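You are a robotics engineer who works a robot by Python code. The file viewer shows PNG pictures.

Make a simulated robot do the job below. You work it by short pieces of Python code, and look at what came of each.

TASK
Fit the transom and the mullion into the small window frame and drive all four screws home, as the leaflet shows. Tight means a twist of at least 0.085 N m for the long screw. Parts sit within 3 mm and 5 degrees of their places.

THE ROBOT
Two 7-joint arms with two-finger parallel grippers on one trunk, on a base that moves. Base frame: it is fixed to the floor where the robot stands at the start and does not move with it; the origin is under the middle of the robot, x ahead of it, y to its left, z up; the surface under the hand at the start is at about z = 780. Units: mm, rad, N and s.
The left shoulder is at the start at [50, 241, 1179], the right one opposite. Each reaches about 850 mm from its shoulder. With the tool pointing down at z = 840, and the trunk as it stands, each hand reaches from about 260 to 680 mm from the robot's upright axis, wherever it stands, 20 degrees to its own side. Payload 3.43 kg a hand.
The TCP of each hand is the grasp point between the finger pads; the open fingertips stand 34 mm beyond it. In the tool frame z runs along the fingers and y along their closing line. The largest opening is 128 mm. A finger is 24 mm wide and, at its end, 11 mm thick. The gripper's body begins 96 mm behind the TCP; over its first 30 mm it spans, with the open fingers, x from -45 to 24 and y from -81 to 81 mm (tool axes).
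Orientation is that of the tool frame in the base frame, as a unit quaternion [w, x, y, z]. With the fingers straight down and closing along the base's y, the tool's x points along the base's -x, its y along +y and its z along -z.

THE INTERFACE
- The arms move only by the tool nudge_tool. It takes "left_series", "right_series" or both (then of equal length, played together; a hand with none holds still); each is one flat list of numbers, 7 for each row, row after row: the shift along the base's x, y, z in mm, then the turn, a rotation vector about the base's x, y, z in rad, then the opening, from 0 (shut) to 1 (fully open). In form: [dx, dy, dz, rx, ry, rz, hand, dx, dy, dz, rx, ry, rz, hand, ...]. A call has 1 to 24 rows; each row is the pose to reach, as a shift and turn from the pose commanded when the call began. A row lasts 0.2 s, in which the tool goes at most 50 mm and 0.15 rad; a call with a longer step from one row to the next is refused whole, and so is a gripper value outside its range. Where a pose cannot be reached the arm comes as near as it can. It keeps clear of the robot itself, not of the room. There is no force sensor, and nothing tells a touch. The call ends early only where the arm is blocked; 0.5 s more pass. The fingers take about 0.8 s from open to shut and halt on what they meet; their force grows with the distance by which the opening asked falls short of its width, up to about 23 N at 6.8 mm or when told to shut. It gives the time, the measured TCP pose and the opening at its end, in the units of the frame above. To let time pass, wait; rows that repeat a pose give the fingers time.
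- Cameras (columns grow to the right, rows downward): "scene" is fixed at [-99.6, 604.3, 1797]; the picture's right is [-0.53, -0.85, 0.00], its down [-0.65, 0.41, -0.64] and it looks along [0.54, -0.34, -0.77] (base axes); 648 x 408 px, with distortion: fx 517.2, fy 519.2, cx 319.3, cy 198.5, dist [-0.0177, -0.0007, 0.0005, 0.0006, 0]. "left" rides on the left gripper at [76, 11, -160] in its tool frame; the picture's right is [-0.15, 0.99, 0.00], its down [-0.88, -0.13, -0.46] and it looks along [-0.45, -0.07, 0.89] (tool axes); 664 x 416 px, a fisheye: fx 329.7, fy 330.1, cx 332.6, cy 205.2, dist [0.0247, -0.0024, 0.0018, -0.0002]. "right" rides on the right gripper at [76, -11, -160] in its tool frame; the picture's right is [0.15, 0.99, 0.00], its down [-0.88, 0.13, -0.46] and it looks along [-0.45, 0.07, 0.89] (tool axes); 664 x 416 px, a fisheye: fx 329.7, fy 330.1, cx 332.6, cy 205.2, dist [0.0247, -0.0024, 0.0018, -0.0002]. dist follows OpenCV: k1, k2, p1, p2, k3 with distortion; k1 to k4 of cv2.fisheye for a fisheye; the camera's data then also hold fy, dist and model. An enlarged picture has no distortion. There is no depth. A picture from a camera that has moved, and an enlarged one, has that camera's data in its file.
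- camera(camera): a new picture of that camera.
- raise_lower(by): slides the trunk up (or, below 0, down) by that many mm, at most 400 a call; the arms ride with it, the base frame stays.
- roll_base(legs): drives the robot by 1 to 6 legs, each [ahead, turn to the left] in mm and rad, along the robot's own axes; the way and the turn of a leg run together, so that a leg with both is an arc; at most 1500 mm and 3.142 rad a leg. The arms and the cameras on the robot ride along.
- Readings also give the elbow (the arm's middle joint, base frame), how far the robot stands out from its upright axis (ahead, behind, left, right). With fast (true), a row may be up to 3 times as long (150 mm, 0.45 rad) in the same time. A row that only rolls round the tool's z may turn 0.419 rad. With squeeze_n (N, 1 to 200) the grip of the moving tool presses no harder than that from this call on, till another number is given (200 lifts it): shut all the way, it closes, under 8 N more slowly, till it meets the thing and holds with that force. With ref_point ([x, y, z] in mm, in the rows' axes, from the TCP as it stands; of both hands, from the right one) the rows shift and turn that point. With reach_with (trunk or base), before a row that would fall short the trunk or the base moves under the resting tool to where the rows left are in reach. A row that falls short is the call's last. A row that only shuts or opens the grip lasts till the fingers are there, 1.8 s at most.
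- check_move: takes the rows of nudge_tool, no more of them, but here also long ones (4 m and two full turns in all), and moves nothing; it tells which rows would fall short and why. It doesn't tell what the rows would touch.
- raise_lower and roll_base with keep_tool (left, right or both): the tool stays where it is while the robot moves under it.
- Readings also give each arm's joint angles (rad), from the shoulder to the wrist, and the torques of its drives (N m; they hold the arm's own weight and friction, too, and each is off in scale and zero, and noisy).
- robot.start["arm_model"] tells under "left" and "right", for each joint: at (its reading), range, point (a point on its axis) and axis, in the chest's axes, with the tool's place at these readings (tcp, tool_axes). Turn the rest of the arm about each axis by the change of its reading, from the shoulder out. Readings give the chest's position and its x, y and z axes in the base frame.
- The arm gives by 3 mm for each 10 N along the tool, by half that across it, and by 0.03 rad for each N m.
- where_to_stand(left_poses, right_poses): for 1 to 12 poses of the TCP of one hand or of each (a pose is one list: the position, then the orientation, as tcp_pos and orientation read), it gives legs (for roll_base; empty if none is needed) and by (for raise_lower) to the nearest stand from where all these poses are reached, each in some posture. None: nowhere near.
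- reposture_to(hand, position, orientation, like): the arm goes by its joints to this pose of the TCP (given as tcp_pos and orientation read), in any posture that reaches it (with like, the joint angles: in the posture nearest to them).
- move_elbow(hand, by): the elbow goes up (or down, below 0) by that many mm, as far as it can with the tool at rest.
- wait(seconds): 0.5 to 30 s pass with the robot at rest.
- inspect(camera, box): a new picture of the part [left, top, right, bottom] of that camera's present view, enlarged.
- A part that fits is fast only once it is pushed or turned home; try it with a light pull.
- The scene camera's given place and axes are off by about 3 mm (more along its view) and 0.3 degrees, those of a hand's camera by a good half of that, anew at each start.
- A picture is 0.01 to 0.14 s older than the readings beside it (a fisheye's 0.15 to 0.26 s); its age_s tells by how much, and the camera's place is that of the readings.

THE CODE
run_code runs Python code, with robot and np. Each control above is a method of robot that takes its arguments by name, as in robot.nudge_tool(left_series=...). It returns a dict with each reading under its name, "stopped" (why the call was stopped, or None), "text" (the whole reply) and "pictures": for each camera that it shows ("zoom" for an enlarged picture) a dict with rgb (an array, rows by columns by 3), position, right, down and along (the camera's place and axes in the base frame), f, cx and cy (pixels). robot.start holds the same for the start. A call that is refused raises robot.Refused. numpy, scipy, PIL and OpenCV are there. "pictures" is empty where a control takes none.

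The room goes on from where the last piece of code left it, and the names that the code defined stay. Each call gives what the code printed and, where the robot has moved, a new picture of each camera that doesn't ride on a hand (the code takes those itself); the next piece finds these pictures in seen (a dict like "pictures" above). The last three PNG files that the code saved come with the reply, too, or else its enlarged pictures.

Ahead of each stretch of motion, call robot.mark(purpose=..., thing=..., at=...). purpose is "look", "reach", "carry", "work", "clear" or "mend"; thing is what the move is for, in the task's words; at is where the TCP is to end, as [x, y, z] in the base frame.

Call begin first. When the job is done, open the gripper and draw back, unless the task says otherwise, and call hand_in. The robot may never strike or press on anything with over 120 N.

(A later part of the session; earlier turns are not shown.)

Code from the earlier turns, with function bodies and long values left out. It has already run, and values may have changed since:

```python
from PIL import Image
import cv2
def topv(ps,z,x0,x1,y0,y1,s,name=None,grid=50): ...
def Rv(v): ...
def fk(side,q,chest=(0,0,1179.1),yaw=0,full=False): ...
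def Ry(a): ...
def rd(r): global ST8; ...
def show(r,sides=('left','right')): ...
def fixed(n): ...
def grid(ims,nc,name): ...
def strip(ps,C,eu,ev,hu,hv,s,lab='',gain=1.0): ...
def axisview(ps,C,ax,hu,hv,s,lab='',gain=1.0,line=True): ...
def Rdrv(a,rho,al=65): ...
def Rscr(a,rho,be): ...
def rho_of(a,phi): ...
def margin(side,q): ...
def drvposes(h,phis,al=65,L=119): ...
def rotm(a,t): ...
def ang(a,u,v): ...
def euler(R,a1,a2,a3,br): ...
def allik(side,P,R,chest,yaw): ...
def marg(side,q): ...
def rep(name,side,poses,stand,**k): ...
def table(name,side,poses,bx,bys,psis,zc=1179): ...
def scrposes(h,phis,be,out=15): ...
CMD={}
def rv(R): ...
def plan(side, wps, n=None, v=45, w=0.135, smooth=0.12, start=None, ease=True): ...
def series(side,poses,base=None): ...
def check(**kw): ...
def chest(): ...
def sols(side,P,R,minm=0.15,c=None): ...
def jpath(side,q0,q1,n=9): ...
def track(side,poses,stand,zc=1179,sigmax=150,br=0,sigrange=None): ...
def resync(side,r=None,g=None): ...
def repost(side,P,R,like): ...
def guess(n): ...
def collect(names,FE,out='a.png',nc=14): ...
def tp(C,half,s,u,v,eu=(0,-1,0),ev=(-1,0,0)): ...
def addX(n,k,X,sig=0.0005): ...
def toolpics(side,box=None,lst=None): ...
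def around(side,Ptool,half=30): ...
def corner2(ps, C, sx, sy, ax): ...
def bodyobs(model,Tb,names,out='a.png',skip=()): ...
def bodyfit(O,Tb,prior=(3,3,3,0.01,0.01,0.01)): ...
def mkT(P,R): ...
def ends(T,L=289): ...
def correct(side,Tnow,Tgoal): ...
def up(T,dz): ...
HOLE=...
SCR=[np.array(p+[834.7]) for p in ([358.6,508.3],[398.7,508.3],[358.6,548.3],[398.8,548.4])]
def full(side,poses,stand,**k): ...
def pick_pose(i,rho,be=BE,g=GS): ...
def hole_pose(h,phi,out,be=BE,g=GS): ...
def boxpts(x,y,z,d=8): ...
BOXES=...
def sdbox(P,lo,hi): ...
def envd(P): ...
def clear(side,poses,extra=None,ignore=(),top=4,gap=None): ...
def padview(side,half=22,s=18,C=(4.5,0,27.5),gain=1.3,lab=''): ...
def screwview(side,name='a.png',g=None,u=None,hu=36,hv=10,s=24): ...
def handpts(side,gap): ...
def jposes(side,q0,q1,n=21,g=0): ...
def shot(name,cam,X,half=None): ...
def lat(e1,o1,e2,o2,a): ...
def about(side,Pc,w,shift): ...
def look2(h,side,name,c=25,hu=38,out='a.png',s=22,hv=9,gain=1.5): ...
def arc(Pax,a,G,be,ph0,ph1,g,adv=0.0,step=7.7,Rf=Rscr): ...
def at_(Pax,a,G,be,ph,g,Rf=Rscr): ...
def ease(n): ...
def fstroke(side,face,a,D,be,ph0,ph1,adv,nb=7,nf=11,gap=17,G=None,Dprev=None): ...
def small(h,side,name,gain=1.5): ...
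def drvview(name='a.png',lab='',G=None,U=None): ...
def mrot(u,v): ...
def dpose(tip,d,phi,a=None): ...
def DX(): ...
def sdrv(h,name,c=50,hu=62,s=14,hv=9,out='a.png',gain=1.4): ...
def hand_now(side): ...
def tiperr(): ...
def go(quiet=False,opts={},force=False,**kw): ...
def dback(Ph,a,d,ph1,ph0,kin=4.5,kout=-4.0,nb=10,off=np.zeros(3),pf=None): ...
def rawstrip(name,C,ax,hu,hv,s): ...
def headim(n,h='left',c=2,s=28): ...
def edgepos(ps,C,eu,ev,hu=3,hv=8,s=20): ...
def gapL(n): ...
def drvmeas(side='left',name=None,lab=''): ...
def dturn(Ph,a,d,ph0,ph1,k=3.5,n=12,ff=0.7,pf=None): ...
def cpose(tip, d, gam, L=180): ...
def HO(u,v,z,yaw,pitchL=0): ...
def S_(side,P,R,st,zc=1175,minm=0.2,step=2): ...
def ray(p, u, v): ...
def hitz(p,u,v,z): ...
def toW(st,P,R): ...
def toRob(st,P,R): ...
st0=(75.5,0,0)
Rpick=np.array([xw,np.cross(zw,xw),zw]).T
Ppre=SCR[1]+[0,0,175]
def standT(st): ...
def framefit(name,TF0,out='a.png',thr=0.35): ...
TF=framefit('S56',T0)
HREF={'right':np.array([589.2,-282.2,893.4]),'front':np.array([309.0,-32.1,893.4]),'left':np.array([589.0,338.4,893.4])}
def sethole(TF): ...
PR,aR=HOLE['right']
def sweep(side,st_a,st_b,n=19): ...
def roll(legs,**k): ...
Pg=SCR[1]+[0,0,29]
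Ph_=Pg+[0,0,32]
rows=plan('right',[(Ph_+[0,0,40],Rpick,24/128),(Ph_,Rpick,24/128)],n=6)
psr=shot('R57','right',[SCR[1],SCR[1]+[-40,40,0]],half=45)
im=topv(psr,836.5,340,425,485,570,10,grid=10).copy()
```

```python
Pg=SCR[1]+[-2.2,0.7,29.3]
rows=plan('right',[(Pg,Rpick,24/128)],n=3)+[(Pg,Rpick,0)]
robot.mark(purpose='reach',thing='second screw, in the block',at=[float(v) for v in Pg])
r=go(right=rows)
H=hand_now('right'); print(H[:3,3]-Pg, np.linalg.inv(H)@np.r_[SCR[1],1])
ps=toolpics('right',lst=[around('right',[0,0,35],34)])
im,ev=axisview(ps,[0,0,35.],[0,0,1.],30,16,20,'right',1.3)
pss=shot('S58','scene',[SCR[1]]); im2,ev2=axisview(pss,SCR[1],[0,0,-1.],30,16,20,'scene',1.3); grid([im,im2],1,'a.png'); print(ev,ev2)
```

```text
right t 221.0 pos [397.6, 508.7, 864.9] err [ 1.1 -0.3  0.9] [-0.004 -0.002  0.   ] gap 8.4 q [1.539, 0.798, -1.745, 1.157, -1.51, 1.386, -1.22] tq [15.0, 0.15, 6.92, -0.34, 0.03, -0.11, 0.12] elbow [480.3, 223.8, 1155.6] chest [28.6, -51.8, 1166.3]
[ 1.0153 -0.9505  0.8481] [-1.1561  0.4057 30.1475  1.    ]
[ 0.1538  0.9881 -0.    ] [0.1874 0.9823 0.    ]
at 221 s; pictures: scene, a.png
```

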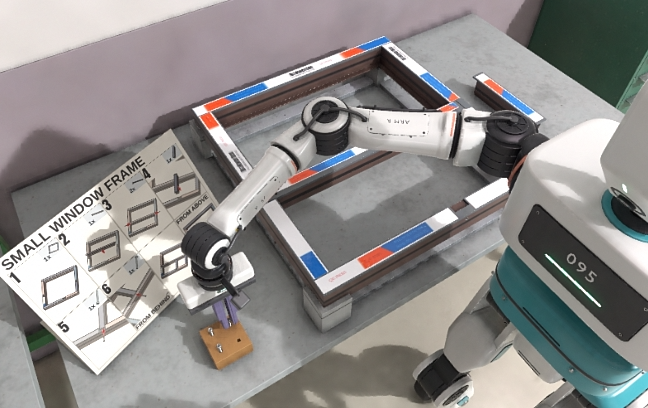

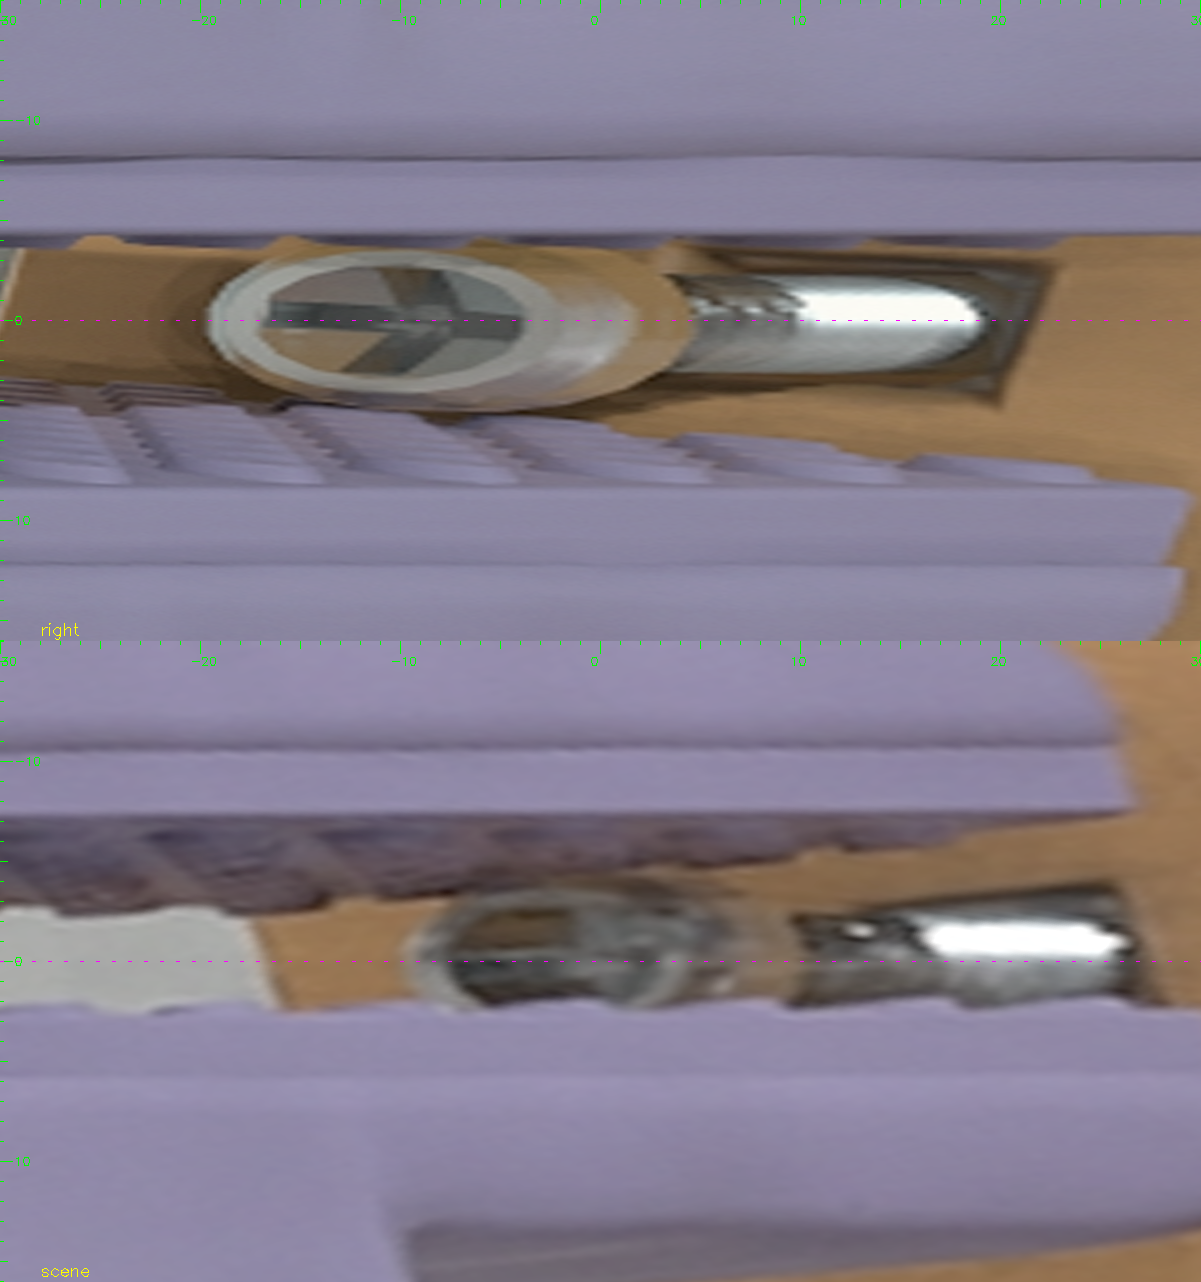

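```python
P0=CMD['right'][0]
rows=plan('right',[(P0+[0,0,60],Rpick,0),(P0+[-10,-25,175],Rpick,0)],n=8,smooth=0.06)
print([np.round(p[0]-P0,1) for p in rows])
robot.mark(purpose='carry',thing='second screw, to the right rail',at=[float(v) for v in rows[-1][0]])
rows=[(P0+[0,0,k],Rpick,0) for k in (6,18,36,62)]+plan('right',[(P0+[-10,-25,175],Rpick,0)],n=3,start=(P0+[0,0,62],Rpick,0),ease=False)
r=go(right=rows)
BOXES.pop('scr1')
ps=toolpics('right',lst=[around('right',[0,0,50],34)])
im,ev=axisview(ps,[0,0,50.],[0,0,1.],45,12,18,'right',1.3); Image.fromarray(im).save('a.png')
for lo,hi in [(-50,140),(-140,90)]:
    poses=[cpose(PR-5*aR,aR,g)[:2] for g in np.linspace(lo,hi,9)]
    for by in (-280,-330,-380):
        for ps_ in (30,40,50):
            rep('drive %d %d'%(lo,hi),'right',poses,(28,by,ps_),zc=1167,br=1 if lo==-50 else -1,sigrange=(80,130))
```

```text
[array([ 0. ,  0. , 15.3]), array([ 0. ,  0. , 40.7]), array([-0.6, -1.5, 66. ]), array([-2.7, -6.7, 90.8]), array([ -4.8, -12.1, 115.5]), array([ -7. , -17.5, 140.3]), array([ -9.1, -22.8, 165.1]), array([-10., -25., 175.])]
right t 222.9 pos [387.7, 483.5, 1040.3] err [ 1.2 -0.5  1.3] [-0.006 -0.002  0.   ] gap 8.3 q [1.836, 0.852, -1.656, 1.283, -1.435, 1.735, -1.143] tq [14.24, -1.13, 7.31, -0.25, 0.07, -0.03, 0.16] elbow [491.5, 206.5, 1225.2] chest [29.2, -50.7, 1171.6]
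drive -50 140 (28, -280, 30) margin 0.33 d 539 539 539 ((array([-0.15,  0.84,  0.34,  1.12, -0.71,  1.62, -2.64]), 120), (array([-0.21,  1.16, -0.15,  1.12, -0.17,  1.47,  0.37]), 84))
drive -50 140 (28, -280, 40) margin 0.29 d 532 532 532 ((array([-0.49,  0.79,  0.67,  1.16, -0.65,  1.65, -2.68]), 114), (array([-0.73,  1.03,  0.41,  1.16, -0.22,  1.53,  0.37]), 84))
drive -50 140 (28, -280, 50) margin 0.24 d 536 536 536 ((array([-0.74,  0.69,  0.91,  1.13, -0.59,  1.72, -2.73]), 108), (array([-0.9 ,  0.8 ,  0.75,  1.13, -0.35,  1.64,  0.43]), 90))
drive -50 140 (28, -330, 30) margin 0.4 d 519 519 518 ((array([-0.12,  0.76,  0.33,  1.25, -0.8 ,  1.51, -2.57]), 126), (array([-0.15,  1.18, -0.26,  1.25, -0.14,  1.31,  0.36]), 84))
drive -50 140 (28, -330, 40) margin 0.39 d 509 509 509 ((array([-0.39,  0.67,  0.69,  1.3 , -0.81,  1.58, -2.56]), 126), (array([-0.71,  1.05,  0.35,  1.31, -0.19,  1.37,  0.36]), 84))
drive -50 140 (28, -330, 50) margin 0.34 d 509 509 509 ((array([-0.62,  0.58,  0.94,  1.3 , -0.75,  1.64, -2.61]), 120), (array([-0.8 ,  0.7 ,  0.79,  1.3 , -0.5 ,  1.52,  0.55]), 102))
drive -50 140 (28, -380, 30) margin 0.42 d 503 503 502 ((array([-0.09,  0.74,  0.22,  1.34, -0.8 ,  1.37, -2.56]), 126), (array([-0.01,  1.18, -0.44,  1.34, -0.09,  1.17,  0.33]), 84))
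drive -50 140 (28, -380, 40) margin 0.43 d 489 489 489 ((array([-0.37,  0.65,  0.59,  1.42, -0.82,  1.44, -2.54]), 126), (array([-0.66,  1.08,  0.24,  1.42, -0.15,  1.21,  0.34]), 84))
drive -50 140 (28, -380, 50) margin 0.43 d 486 486 486 ((array([-0.54,  0.52,  0.89,  1.43, -0.83,  1.54, -2.54]), 126), (array([-0.66,  0.61,  0.8 ,  1.43, -0.67,  1.44,  0.67]), 114))
drive -140 90 (28, -280, 30) margin 0.17 d 539 539 539 ((array([-0.15,  0.84,  0.34,  1.12,  2.43, -1.62, -1.07]), 120), (array([-0.22,  1.  ,  0.12,  1.12,  2.69, -1.52,  2.8 ]), 102))
drive -140 90 (28, -280, 40) margin 0.19 d 532 532 532 ((array([-0.49,  0.79,  0.67,  1.16,  2.49, -1.65, -1.11]), 114), (array([-0.59,  0.88,  0.56,  1.16,  2.66, -1.59,  2.81]), 102))
drive -140 90 (28, -280, 50) margin 0.2 d 536 536 536 ((array([-0.74,  0.69,  0.91,  1.13,  2.55, -1.72, -1.16]), 108), (array([-0.79,  0.72,  0.85,  1.13,  2.63, -1.69,  2.8 ]), 102))
drive -140 90 (28, -330, 30) margin 0.15 d 518 519 518 ((array([-0.12,  0.76,  0.33,  1.25,  2.34, -1.51, -1.  ]), 126), (array([-0.19,  1.  ,  0.04,  1.25,  2.71, -1.37,  2.81]), 102))
drive -140 90 (28, -330, 40) margin 0.18 d 509 509 509 ((array([-0.44,  0.72,  0.64,  1.31,  2.41, -1.54, -1.04]), 120), (array([-0.58,  0.88,  0.49,  1.31,  2.67, -1.43,  2.82]), 102))
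drive -140 90 (28, -330, 50) margin 0.18 d 509 509 509 ((array([-0.68,  0.62,  0.89,  1.3 ,  2.47, -1.6 , -1.09]), 114), (array([-0.8 ,  0.7 ,  0.79,  1.3 ,  2.64, -1.52,  2.82]), 102))
drive -140 90 (28, -380, 30) margin 0.14 d 502 503 502 ((array([-0.09,  0.74,  0.22,  1.34,  2.35, -1.37, -0.99]), 126), (array([-0.13,  0.94, -0.  ,  1.34,  2.63, -1.25,  2.87]), 108))
drive -140 90 (28, -380, 40) margin 0.17 d 489 489 489 ((array([-0.37,  0.65,  0.59,  1.42,  2.32, -1.44, -0.97]), 126), (array([-0.54,  0.89,  0.39,  1.42,  2.69, -1.27,  2.82]), 102))
drive -140 90 (28, -380, 50) margin 0.18 d 486 486 486 ((array([-0.54,  0.52,  0.9 ,  1.43,  2.31, -1.54, -0.97]), 126), (array([-0.78,  0.71,  0.71,  1.43,  2.65, -1.36,  2.83]), 102))
at 223 s; pictures: scene, a.png
```

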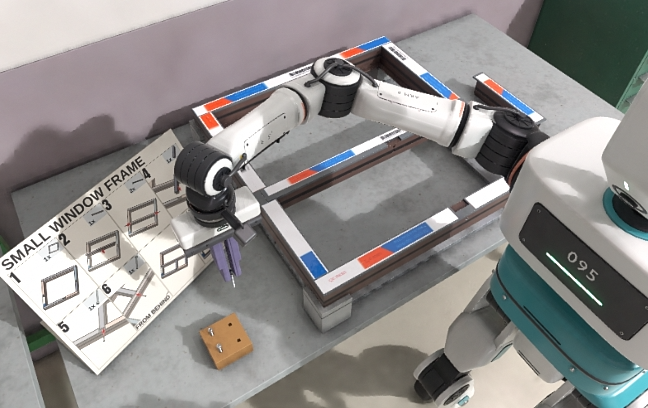

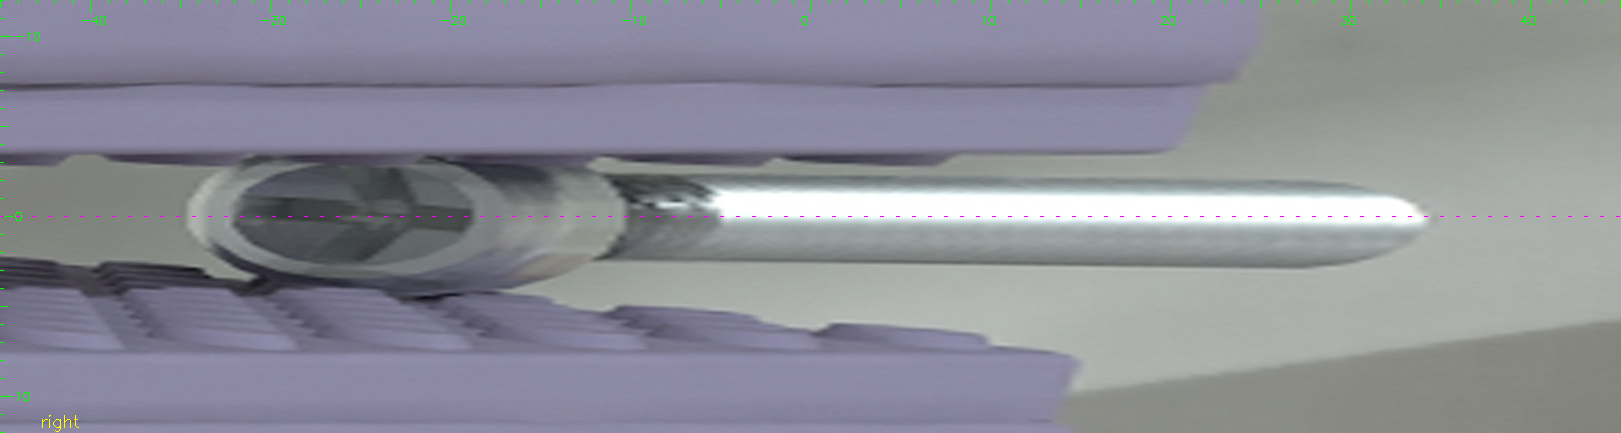

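```python
def stnow():
    c,h=chest(); return (c[0],c[1],np.degrees(h))
sA=stnow(); sB=(sA[0]-290*np.cos(np.radians(sA[2])),sA[1]-290*np.sin(np.radians(sA[2])),sA[2]); sC=(sB[0],sB[1],38)
SX={'screw':(np.array([[-1.3,0.3,z] for z in range(30,83,5)]),3)}
def sweep2(side,sts,n=10):
    P,R=toRob(sts[0],*CMD[side][:2]); out=[]
    for A,B in zip(sts[:-1],sts[1:]): out+=[toW(tuple(np.array(A)*(1-s)+s*np.array(B)),P,R)+(CMD[side][2],) for s in np.linspace(0,1,n)]
    return out
clear('right',sweep2('right',[sA,sB,sC]),extra=SX); clear('left',sweep2('left',[sA,sB,sC]),extra=DX(),gap=32)
Pend=sweep2('right',[sA,sB,sC])[-1][0]; print(sA,sC,Pend)
robot.mark(purpose='carry',thing='second screw, to the right rail',at=[float(v) for v in Pend])
r=roll([[-290,0],[0,float(np.radians(38-sA[2]))]])
```

```text
[((46.0, 5), ('screw', 'railL')), ((46.0, 15), ('screw', 'transom')), ((46.4, 19), ('screw', 'railR')), ((57.8, 10), ('screw', 'railF'))]
[((81.0, 19), ('body', 'railF')), ((107.6, 19), ('finger', 'railF')), ((124.0, 19), ('neck', 'railF')), ((124.4, 17), ('handle', 'railF'))]
(np.float64(29.2), np.float64(-50.7), np.float64(89.59893609403329)) (np.float64(27.17004973317229), np.float64(-340.6928952610981), 38) [ 668.1461 -288.5669 1039.    ]
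t 227.2 stopped None base [27.6, -337.8, 0.652] chest [26.2, -337.0, 1170.0]
left [378.6, 7.9, 1050.9] [0.513, 0.51, 0.486, 0.49] gap 31.8 q [0.78, 0.974, -1.175, 2.293, 2.733, 0.52, 3.028] tq [7.11, 2.59, 7.54, 4.53, -0.74, -0.34, -0.17] elbow [-117.9, 166.1, 1038.9]
right [668.7, -293.5, 1039.0] [0.0, 0.441, 0.898, -0.004] gap 8.3 q [1.834, 0.853, -1.655, 1.286, -1.435, 1.735, -1.141] tq [14.02, -1.76, 6.89, -0.82, -0.07, -0.06, 0.15] elbow [515.2, -546.2, 1223.5]
[]
at 227 s; pictures: scene
```

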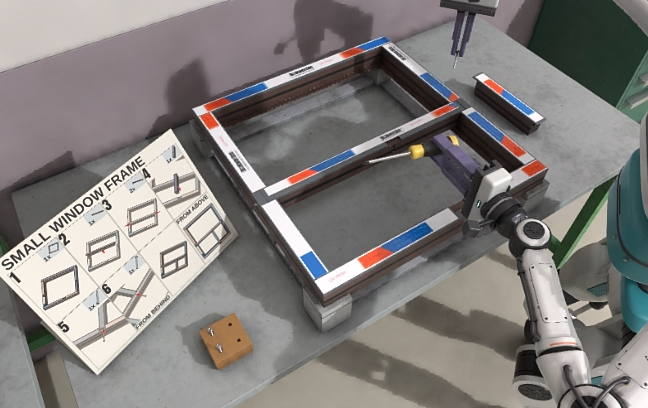

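```python
Ts=np.array([-1.45,0.4,81.6])   # screw tip in the right tool frame
def spose(tip,d,gam=0,T=None):
    T=Ts if T is None else T; _,R,_=cpose(tip,d,gam); return (np.array(tip)-R@T,R,0)
P1,R1,_=spose(PR-20*aR+[0,0,12],aR)
S=[x for x in sols('right',P1,R1,0.3) if x[0][5]>0 and 90<=x[2]<=135]
for q,m,sg in S: print(np.round(q,2),round(m,2),round(sg),np.round(fk('right',q,*chest(),True)[2][3]))
q1=[x for x in S if round(x[2])==114][0][0]
jp=jposes('right',ST8['right_joint angles'],q1,41); clear('right',jp,extra=SX,gap=9,top=5); jpath('right',ST8['right_joint angles'],q1)
rows=plan('right',[(P1+[10,-10,70],Rv(rv(R1@CMD['right'][1].T)*0.85)@CMD['right'][1],0),(P1,R1,0)]); print(len(rows)); clear('right',rows,extra=SX,gap=9,top=5); c=check(right=rows)
```

```text
[-0.43  1.1   0.06  1.49 -0.19  1.08 -2.04] 0.72 90 [ 347. -743. 1035.]
[-0.42  1.03  0.13  1.49 -0.31  1.1  -1.96] 0.73 96 [ 337. -739. 1018.]
[-0.4   0.96  0.19  1.49 -0.41  1.12 -1.89] 0.75 102 [ 328. -733. 1002.]
[-0.37  0.89  0.25  1.49 -0.52  1.16 -1.82] 0.78 108 [ 319. -724.  985.]
[-0.35  0.83  0.3   1.49 -0.62  1.19 -1.75] 0.81 114 [ 311. -714.  970.]
[-0.31  0.76  0.36  1.49 -0.72  1.24 -1.69] 0.77 120 [ 305. -703.  955.]
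[-0.28  0.69  0.41  1.49 -0.81  1.29 -1.64] 0.72 126 [ 299. -689.  941.]
[-0.24  0.63  0.47  1.49 -0.9   1.34 -1.59] 0.66 132 [ 295. -675.  928.]
[((-9.6, 35), ('finger', 'railR')), ((-9.0, 6), ('screw', 'transom')), ((-6.3, 38), ('screw', 'railR')), ((2.7, 24), ('body', 'railR')), ((8.5, 30), ('finger', 'transom'))]
[ 668. -294. 1039.] [-0. -0. -1.] wrist [ 669. -293. 1275.] elbow [ 514. -545. 1225.]
[ 616. -245.  988.] [-0.23  0.16 -0.96] wrist [ 670. -283. 1214.] elbow [ 520. -540. 1171.]
[ 568. -213.  956.] [-0.43  0.33 -0.84] wrist [ 670. -290. 1154.] elbow [ 515. -544. 1117.]
[ 534. -197.  940.] [-0.57  0.49 -0.66] wrist [ 669. -312. 1095.] elbow [ 499. -558. 1065.]
[ 519. -197.  933.] [-0.62  0.64 -0.45] wrist [ 665. -349. 1039.] elbow [ 473. -580. 1021.]
[ 523. -216.  928.] [-0.56  0.79 -0.25] wrist [ 656. -401.  988.] elbow [ 438. -608.  987.]
[ 541. -253.  921.] [-0.42  0.9  -0.1 ] wrist [ 641. -466.  945.] elbow [ 398. -642.  967.]
[ 566. -310.  912.] [-0.22  0.97 -0.02] wrist [ 618. -540.  917.] elbow [ 355. -678.  960.]
[ 589. -383.  907.] [-0.  1.  0.] wrist [ 589. -619.  907.] elbow [ 311. -714.  970.]
14
[((16.7, 13), ('screw', 'railR')), ((24.9, 13), ('body', 'mullion0')), ((41.3, 13), ('neck', 'mullion0')), ((56.7, 13), ('screw', 'transom')), ((58.9, 13), ('finger', 'mullion0'))]
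every row is in reach
at 227 s; pictures: scene
```

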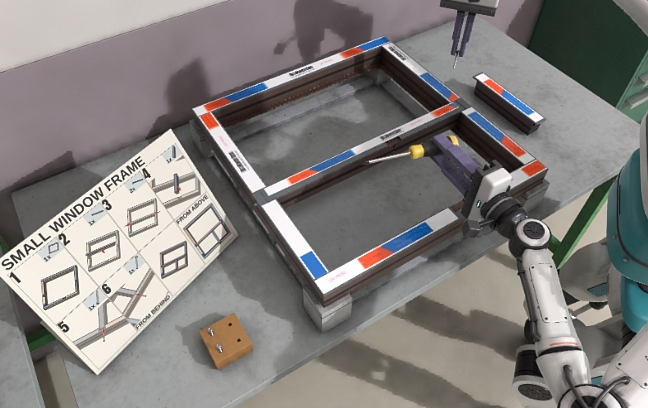

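```python
P1,R1,_=spose(PR-14*aR+[0,0,1.0],aR)
rows=plan('right',[(P1+[10,-18,75],Rv(rv(R1@CMD['right'][1].T)*0.88)@CMD['right'][1],0),(P1,R1,0)],n=16); clear('right',rows,extra=SX,gap=9,top=5)
robot.mark(purpose='carry',thing='second screw, to the right rail',at=[float(v) for v in P1])
r=go(right=rows)
H=hand_now('right'); print('tip',H[:3,:3]@Ts+H[:3,3]-PR)
psr=shot('R59','right',[PR-8*aR],half=34); pss=shot('S59','scene',[PR-25*aR])
im1=strip(psr,PR,[1,0,0],[0,0,-1],20,20,20,'right cam on the rail face',1.4); im2,e2=axisview(pss,PR-25*aR,aR,30,14,14,'scene',1.4)
grid([im1,im2],2,'a.png'); print(e2)
```

```text
[((10.7, 15), ('screw', 'railR')), ((13.9, 15), ('body', 'mullion0')), ((28.7, 15), ('neck', 'mullion0')), ((47.9, 15), ('finger', 'mullion0')), ((50.7, 15), ('screw', 'transom'))]
right t 230.9 pos [589.5, -377.2, 896.5] err [ 0.4 -0.3  0.6] [-0.002  -0.     -0.0032] gap 8.3 q [1.077, 1.44, -1.998, 1.471, 0.606, 1.175, -2.609] tq [5.95, 6.22, 5.94, 0.4, 0.58, 0.81, 0.08] elbow [436.5, -714.4, 1136.6] chest [26.4, -337.2, 1170.0]
tip [  1.078  -14.5477   1.8958]
[0.7938 0.001  0.6082]
at 231 s; pictures: scene, a.png
```

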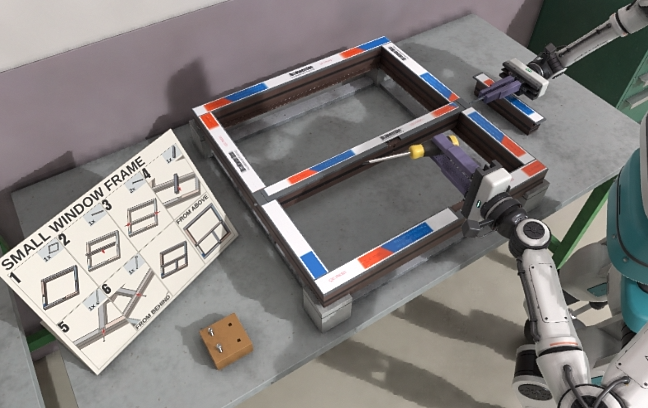

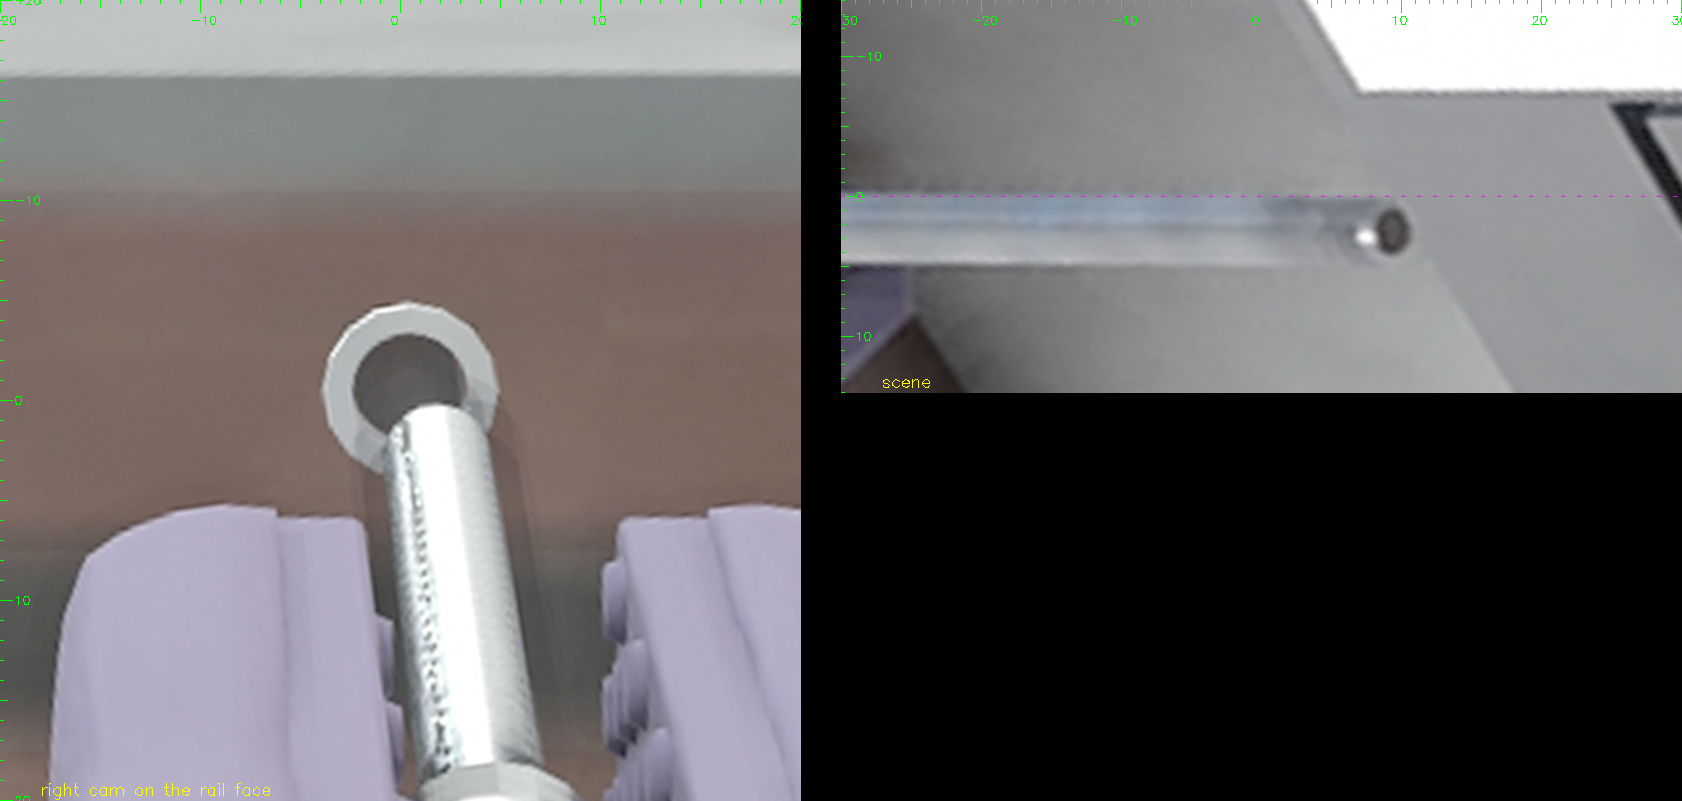

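```python
robot.mark(purpose='carry',thing='second screw, to the right rail',at=[float(v) for v in P1+[0,12,-2]])
r=robot.move_elbow(hand='right',by=-165); rd(r); show(r,('right',))
H2=hand_now('right'); print('tip',H2[:3,:3]@Ts+H2[:3,3]-PR)
P,R,_=CMD['right']; d=np.array([-0.6,12,-1.9])
r=go(right=[(P+d*0.6,R,0),(P+d,R,0)])
H=hand_now('right'); print('tip',H[:3,:3]@Ts+H[:3,3]-PR)
def faceview(h,side,name,hs=14,s=28,c=8):
    P_,a_=HOLE[h]; psr=shot(side[0].upper()+name,side,[P_-c*a_],half=34); eu=np.cross([0,0,-1.],a_); return strip(psr,P_,eu,[0,0,-1],hs,hs,s,side+' cam on the face '+name,1.4)
im1=faceview('right','right','60'); pss=shot('S60','scene',[PR-25*aR]); im2,e2=axisview(pss,PR-25*aR,aR,30,14,14,'scene',1.4)
grid([im1,im2],2,'a.png')
```

```text
t 233.9 stopped None base [27.6, -337.8, 0.652] chest [26.3, -337.3, 1170.5]
right [589.9, -377.4, 897.3] [-0.499, 0.5, 0.499, 0.502] gap 8.3 q [-0.382, 1.051, 0.035, 1.466, -0.244, 1.082, -2.033] tq [4.66, 10.63, 6.41, 2.53, 0.85, 0.46, 0.11] elbow [343.7, -737.6, 1021.2]
tip [  0.7877 -14.4251   2.5066]
right t 234.8 pos [589.1, -365.3, 894.9] err [ 0.6 -0.4  0.9] [ 0.003  -0.003  -0.0042] gap 8.3 q [-0.347, 1.042, 0.003, 1.48, -0.257, 1.052, -2.028] tq [4.96, 10.05, 6.6, 2.74, 0.79, 0.32, 0.17] elbow [347.2, -733.2, 1015.6] chest [26.4, -337.2, 1170.5]
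tip [-0.3485 -2.3389  0.9561]
at 235 s; pictures: scene, a.png
```

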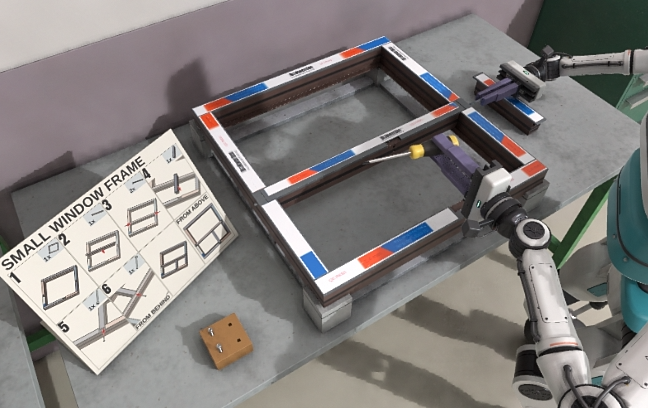

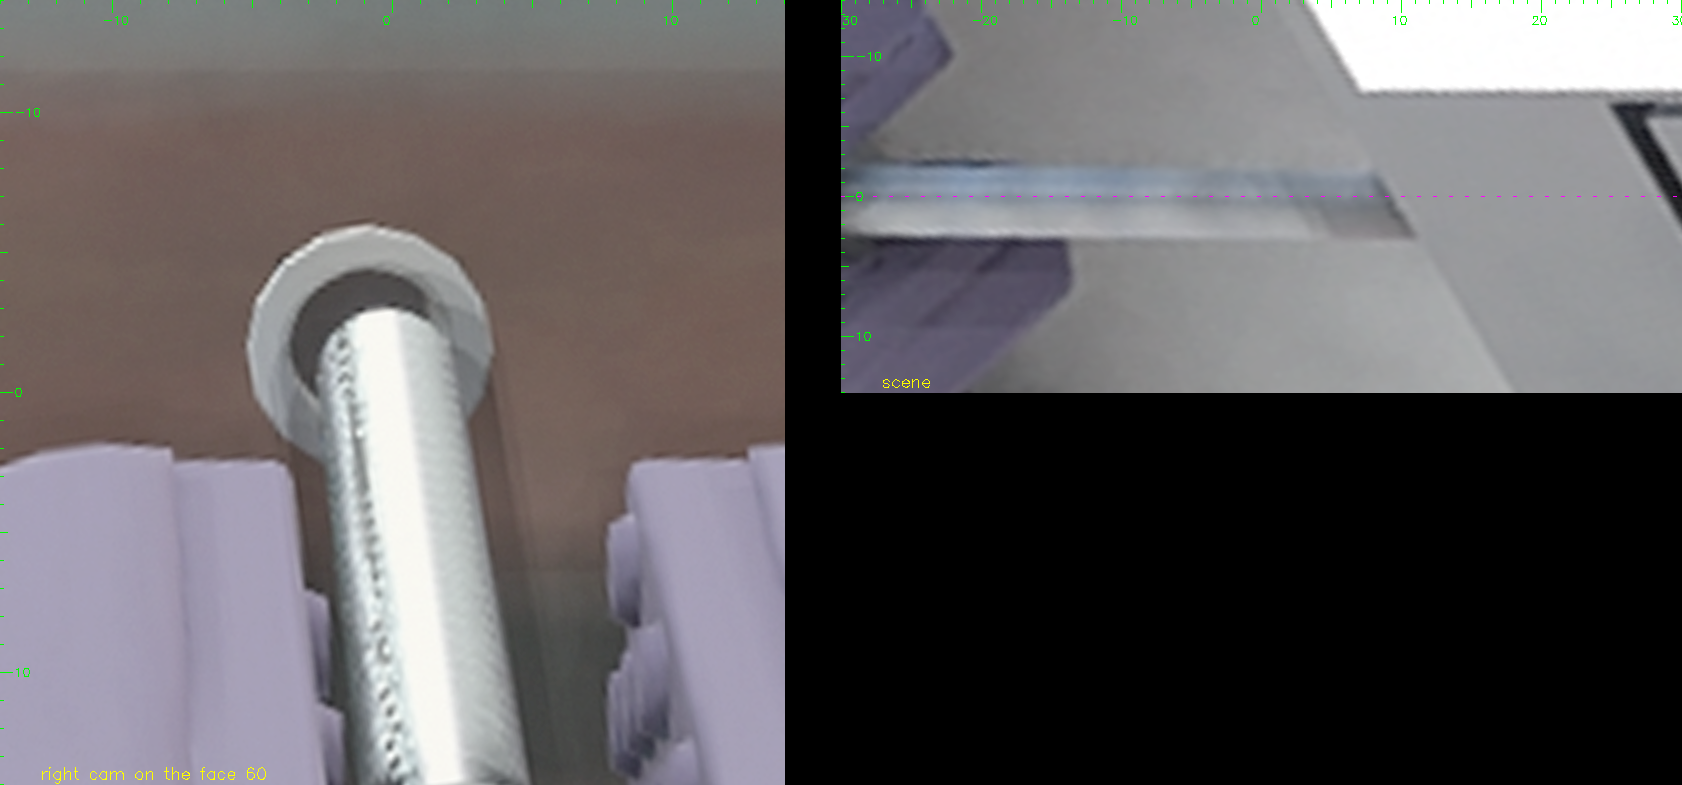

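```python
P,R,_=CMD['right']; t=P+R@Ts-PR; k0=t@aR; OFFs=t-k0*aR+np.array([-0.3,0,0]); print(k0,OFFs)
robot.mark(purpose='carry',thing='second screw, into the right rail',at=[float(v) for v in spose(PR+43*aR+OFFs,aR)[0]])
r=go(right=[spose(PR+k*aR+OFFs,aR) for k in (1,5,12)])
H=hand_now('right'); print('tip',H[:3,:3]@Ts+H[:3,3]-PR)
im1=faceview('right','right','61'); pss=shot('S61','scene',[PR-25*aR]); im2,e2=axisview(pss,PR-25*aR,aR,30,14,14,'scene',1.4)
grid([im1,im2],2,'a.png')
```

```text
-1.9993001599999998 [-0.8856 -0.0007 -0.9   ]
right t 235.7 pos [587.3, -351.4, 896.1] err [-0.8 -0.5  2.1] [ 0.004  -0.004  -0.0052] gap 8.3 q [-0.312, 1.031, -0.026, 1.497, -0.274, 1.018, -2.018] tq [4.35, 10.28, 6.96, 3.38, 0.83, 0.3, 0.17] elbow [348.9, -728.4, 1015.1] chest [26.4, -337.1, 1170.5]
tip [-1.3033 11.3235  1.1875]
at 236 s; pictures: scene, a.png
```

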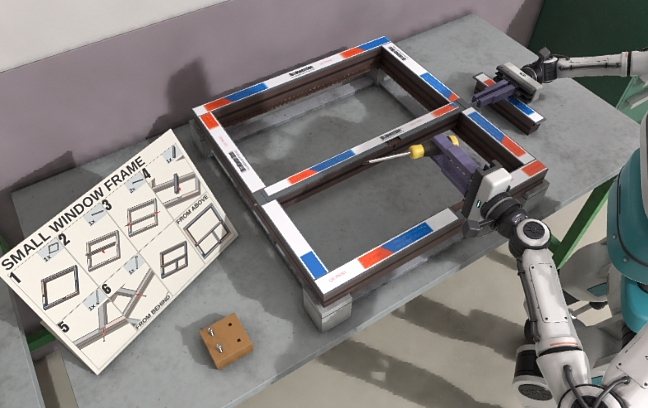

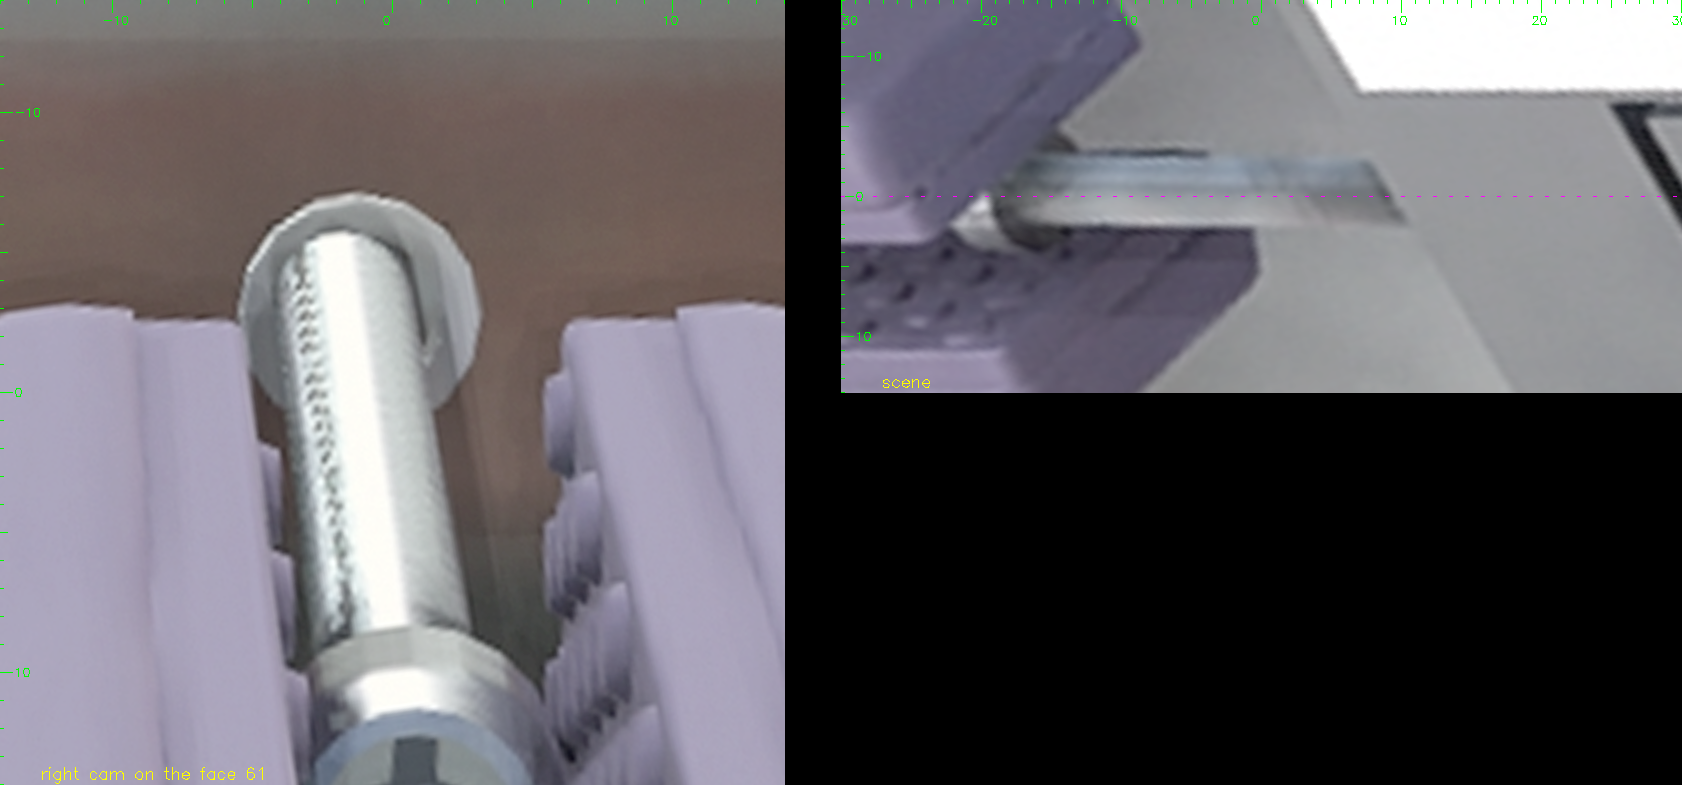

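```python
OFFs=OFFs+np.array([0.6,0,-0.1])
rows=[spose(PR+k*aR+OFFs,aR,g) for k,g in ((18,-5),(26,-12),(33,-18),(38,-22),(42,-22))]
rows2=[spose(PR+45.5*aR+OFFs,aR,g) for g in (-22,-15,-7,1,9,16,22)]
clear('right',rows+rows2,gap=9,top=4)
r=go(right=rows)
H=hand_now('right'); print('tip',H[:3,:3]@Ts+H[:3,3]-PR)
im1=faceview('right','right','62',c=2); ps=toolpics('right',lst=[around('right',[0,0,35],34)])
im,ev=axisview(ps,[0,0,35.],[0,0,1.],30,16,16,'right',1.3)
grid([im1,im],2,'a.png')
```

```text
[((0.2, 5), ('finger', 'railR')), ((7.5, 3), ('body', 'mullion0')), ((18.6, 5), ('neck', 'mullion0')), ((30.8, 5), ('wrist', 'mullion0'))]
right t 237.2 pos [587.5, -321.4, 894.8] err [-0.7 -0.5  1.2] [ 0.0074  0.0025 -0.0028] gap 8.3 q [-0.22, 0.93, -0.024, 1.511, -0.431, 0.983, -2.293] tq [5.55, 10.42, 6.23, 3.36, 0.78, 0.19, 0.15] elbow [346.6, -709.3, 989.2] chest [26.4, -337.2, 1170.5]
tip [-0.164  41.2423  1.0309]
at 237 s; pictures: scene, a.png
```

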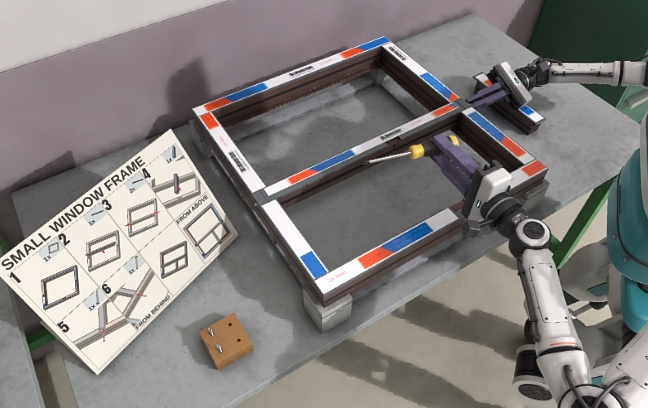

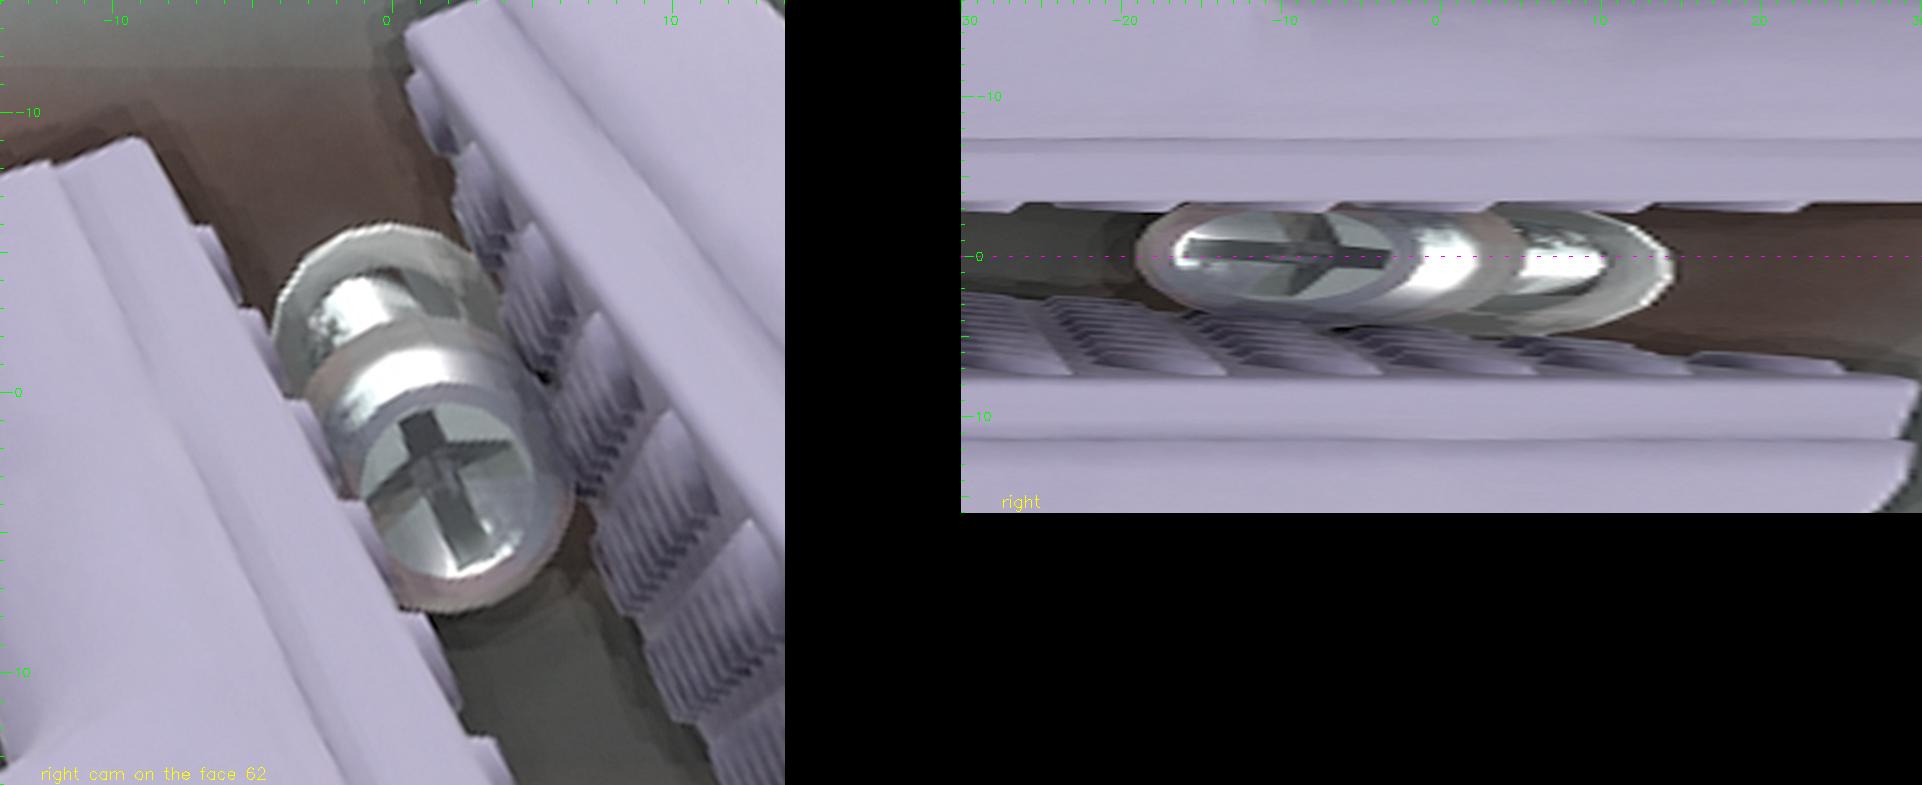

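```python
for k in ('railF','railL','railR','railB','transom'):
    lo,hi=BOXES[k]; BOXES[k]=(list(np.array(lo)+[-0.8,1.5,0]),list(np.array(hi)+[-0.8,1.5,0]))
robot.mark(purpose='work',thing='second screw, start the thread',at=[float(v) for v in rows2[-1][0]])
r=go(right=rows2)
H=hand_now('right'); print('tip',H[:3,:3]@Ts+H[:3,3]-PR)
im1=faceview('right','right','63',c=2); ps=toolpics('right',lst=[around('right',[0,0,35],34)])
im,ev=axisview(ps,[0,0,35.],[0,0,1.],30,16,16,'right',1.3)
grid([im1,im],2,'a.png')
```

```text
right t 238.9 pos [590.4, -318.8, 894.2] err [ 1.1 -1.4  0.3] [-0.0008  0.0045 -0.0051] gap 8.3 q [-0.192, 1.054, -0.18, 1.518, -0.227, 0.927, -1.655] tq [5.89, 10.63, 6.25, 3.41, 0.75, 0.61, 0.14] elbow [367.4, -716.7, 1015.7] chest [26.5, -337.3, 1170.5]
tip [ 0.5308 43.9261 -0.1976]
at 239 s; pictures: scene, a.png
```

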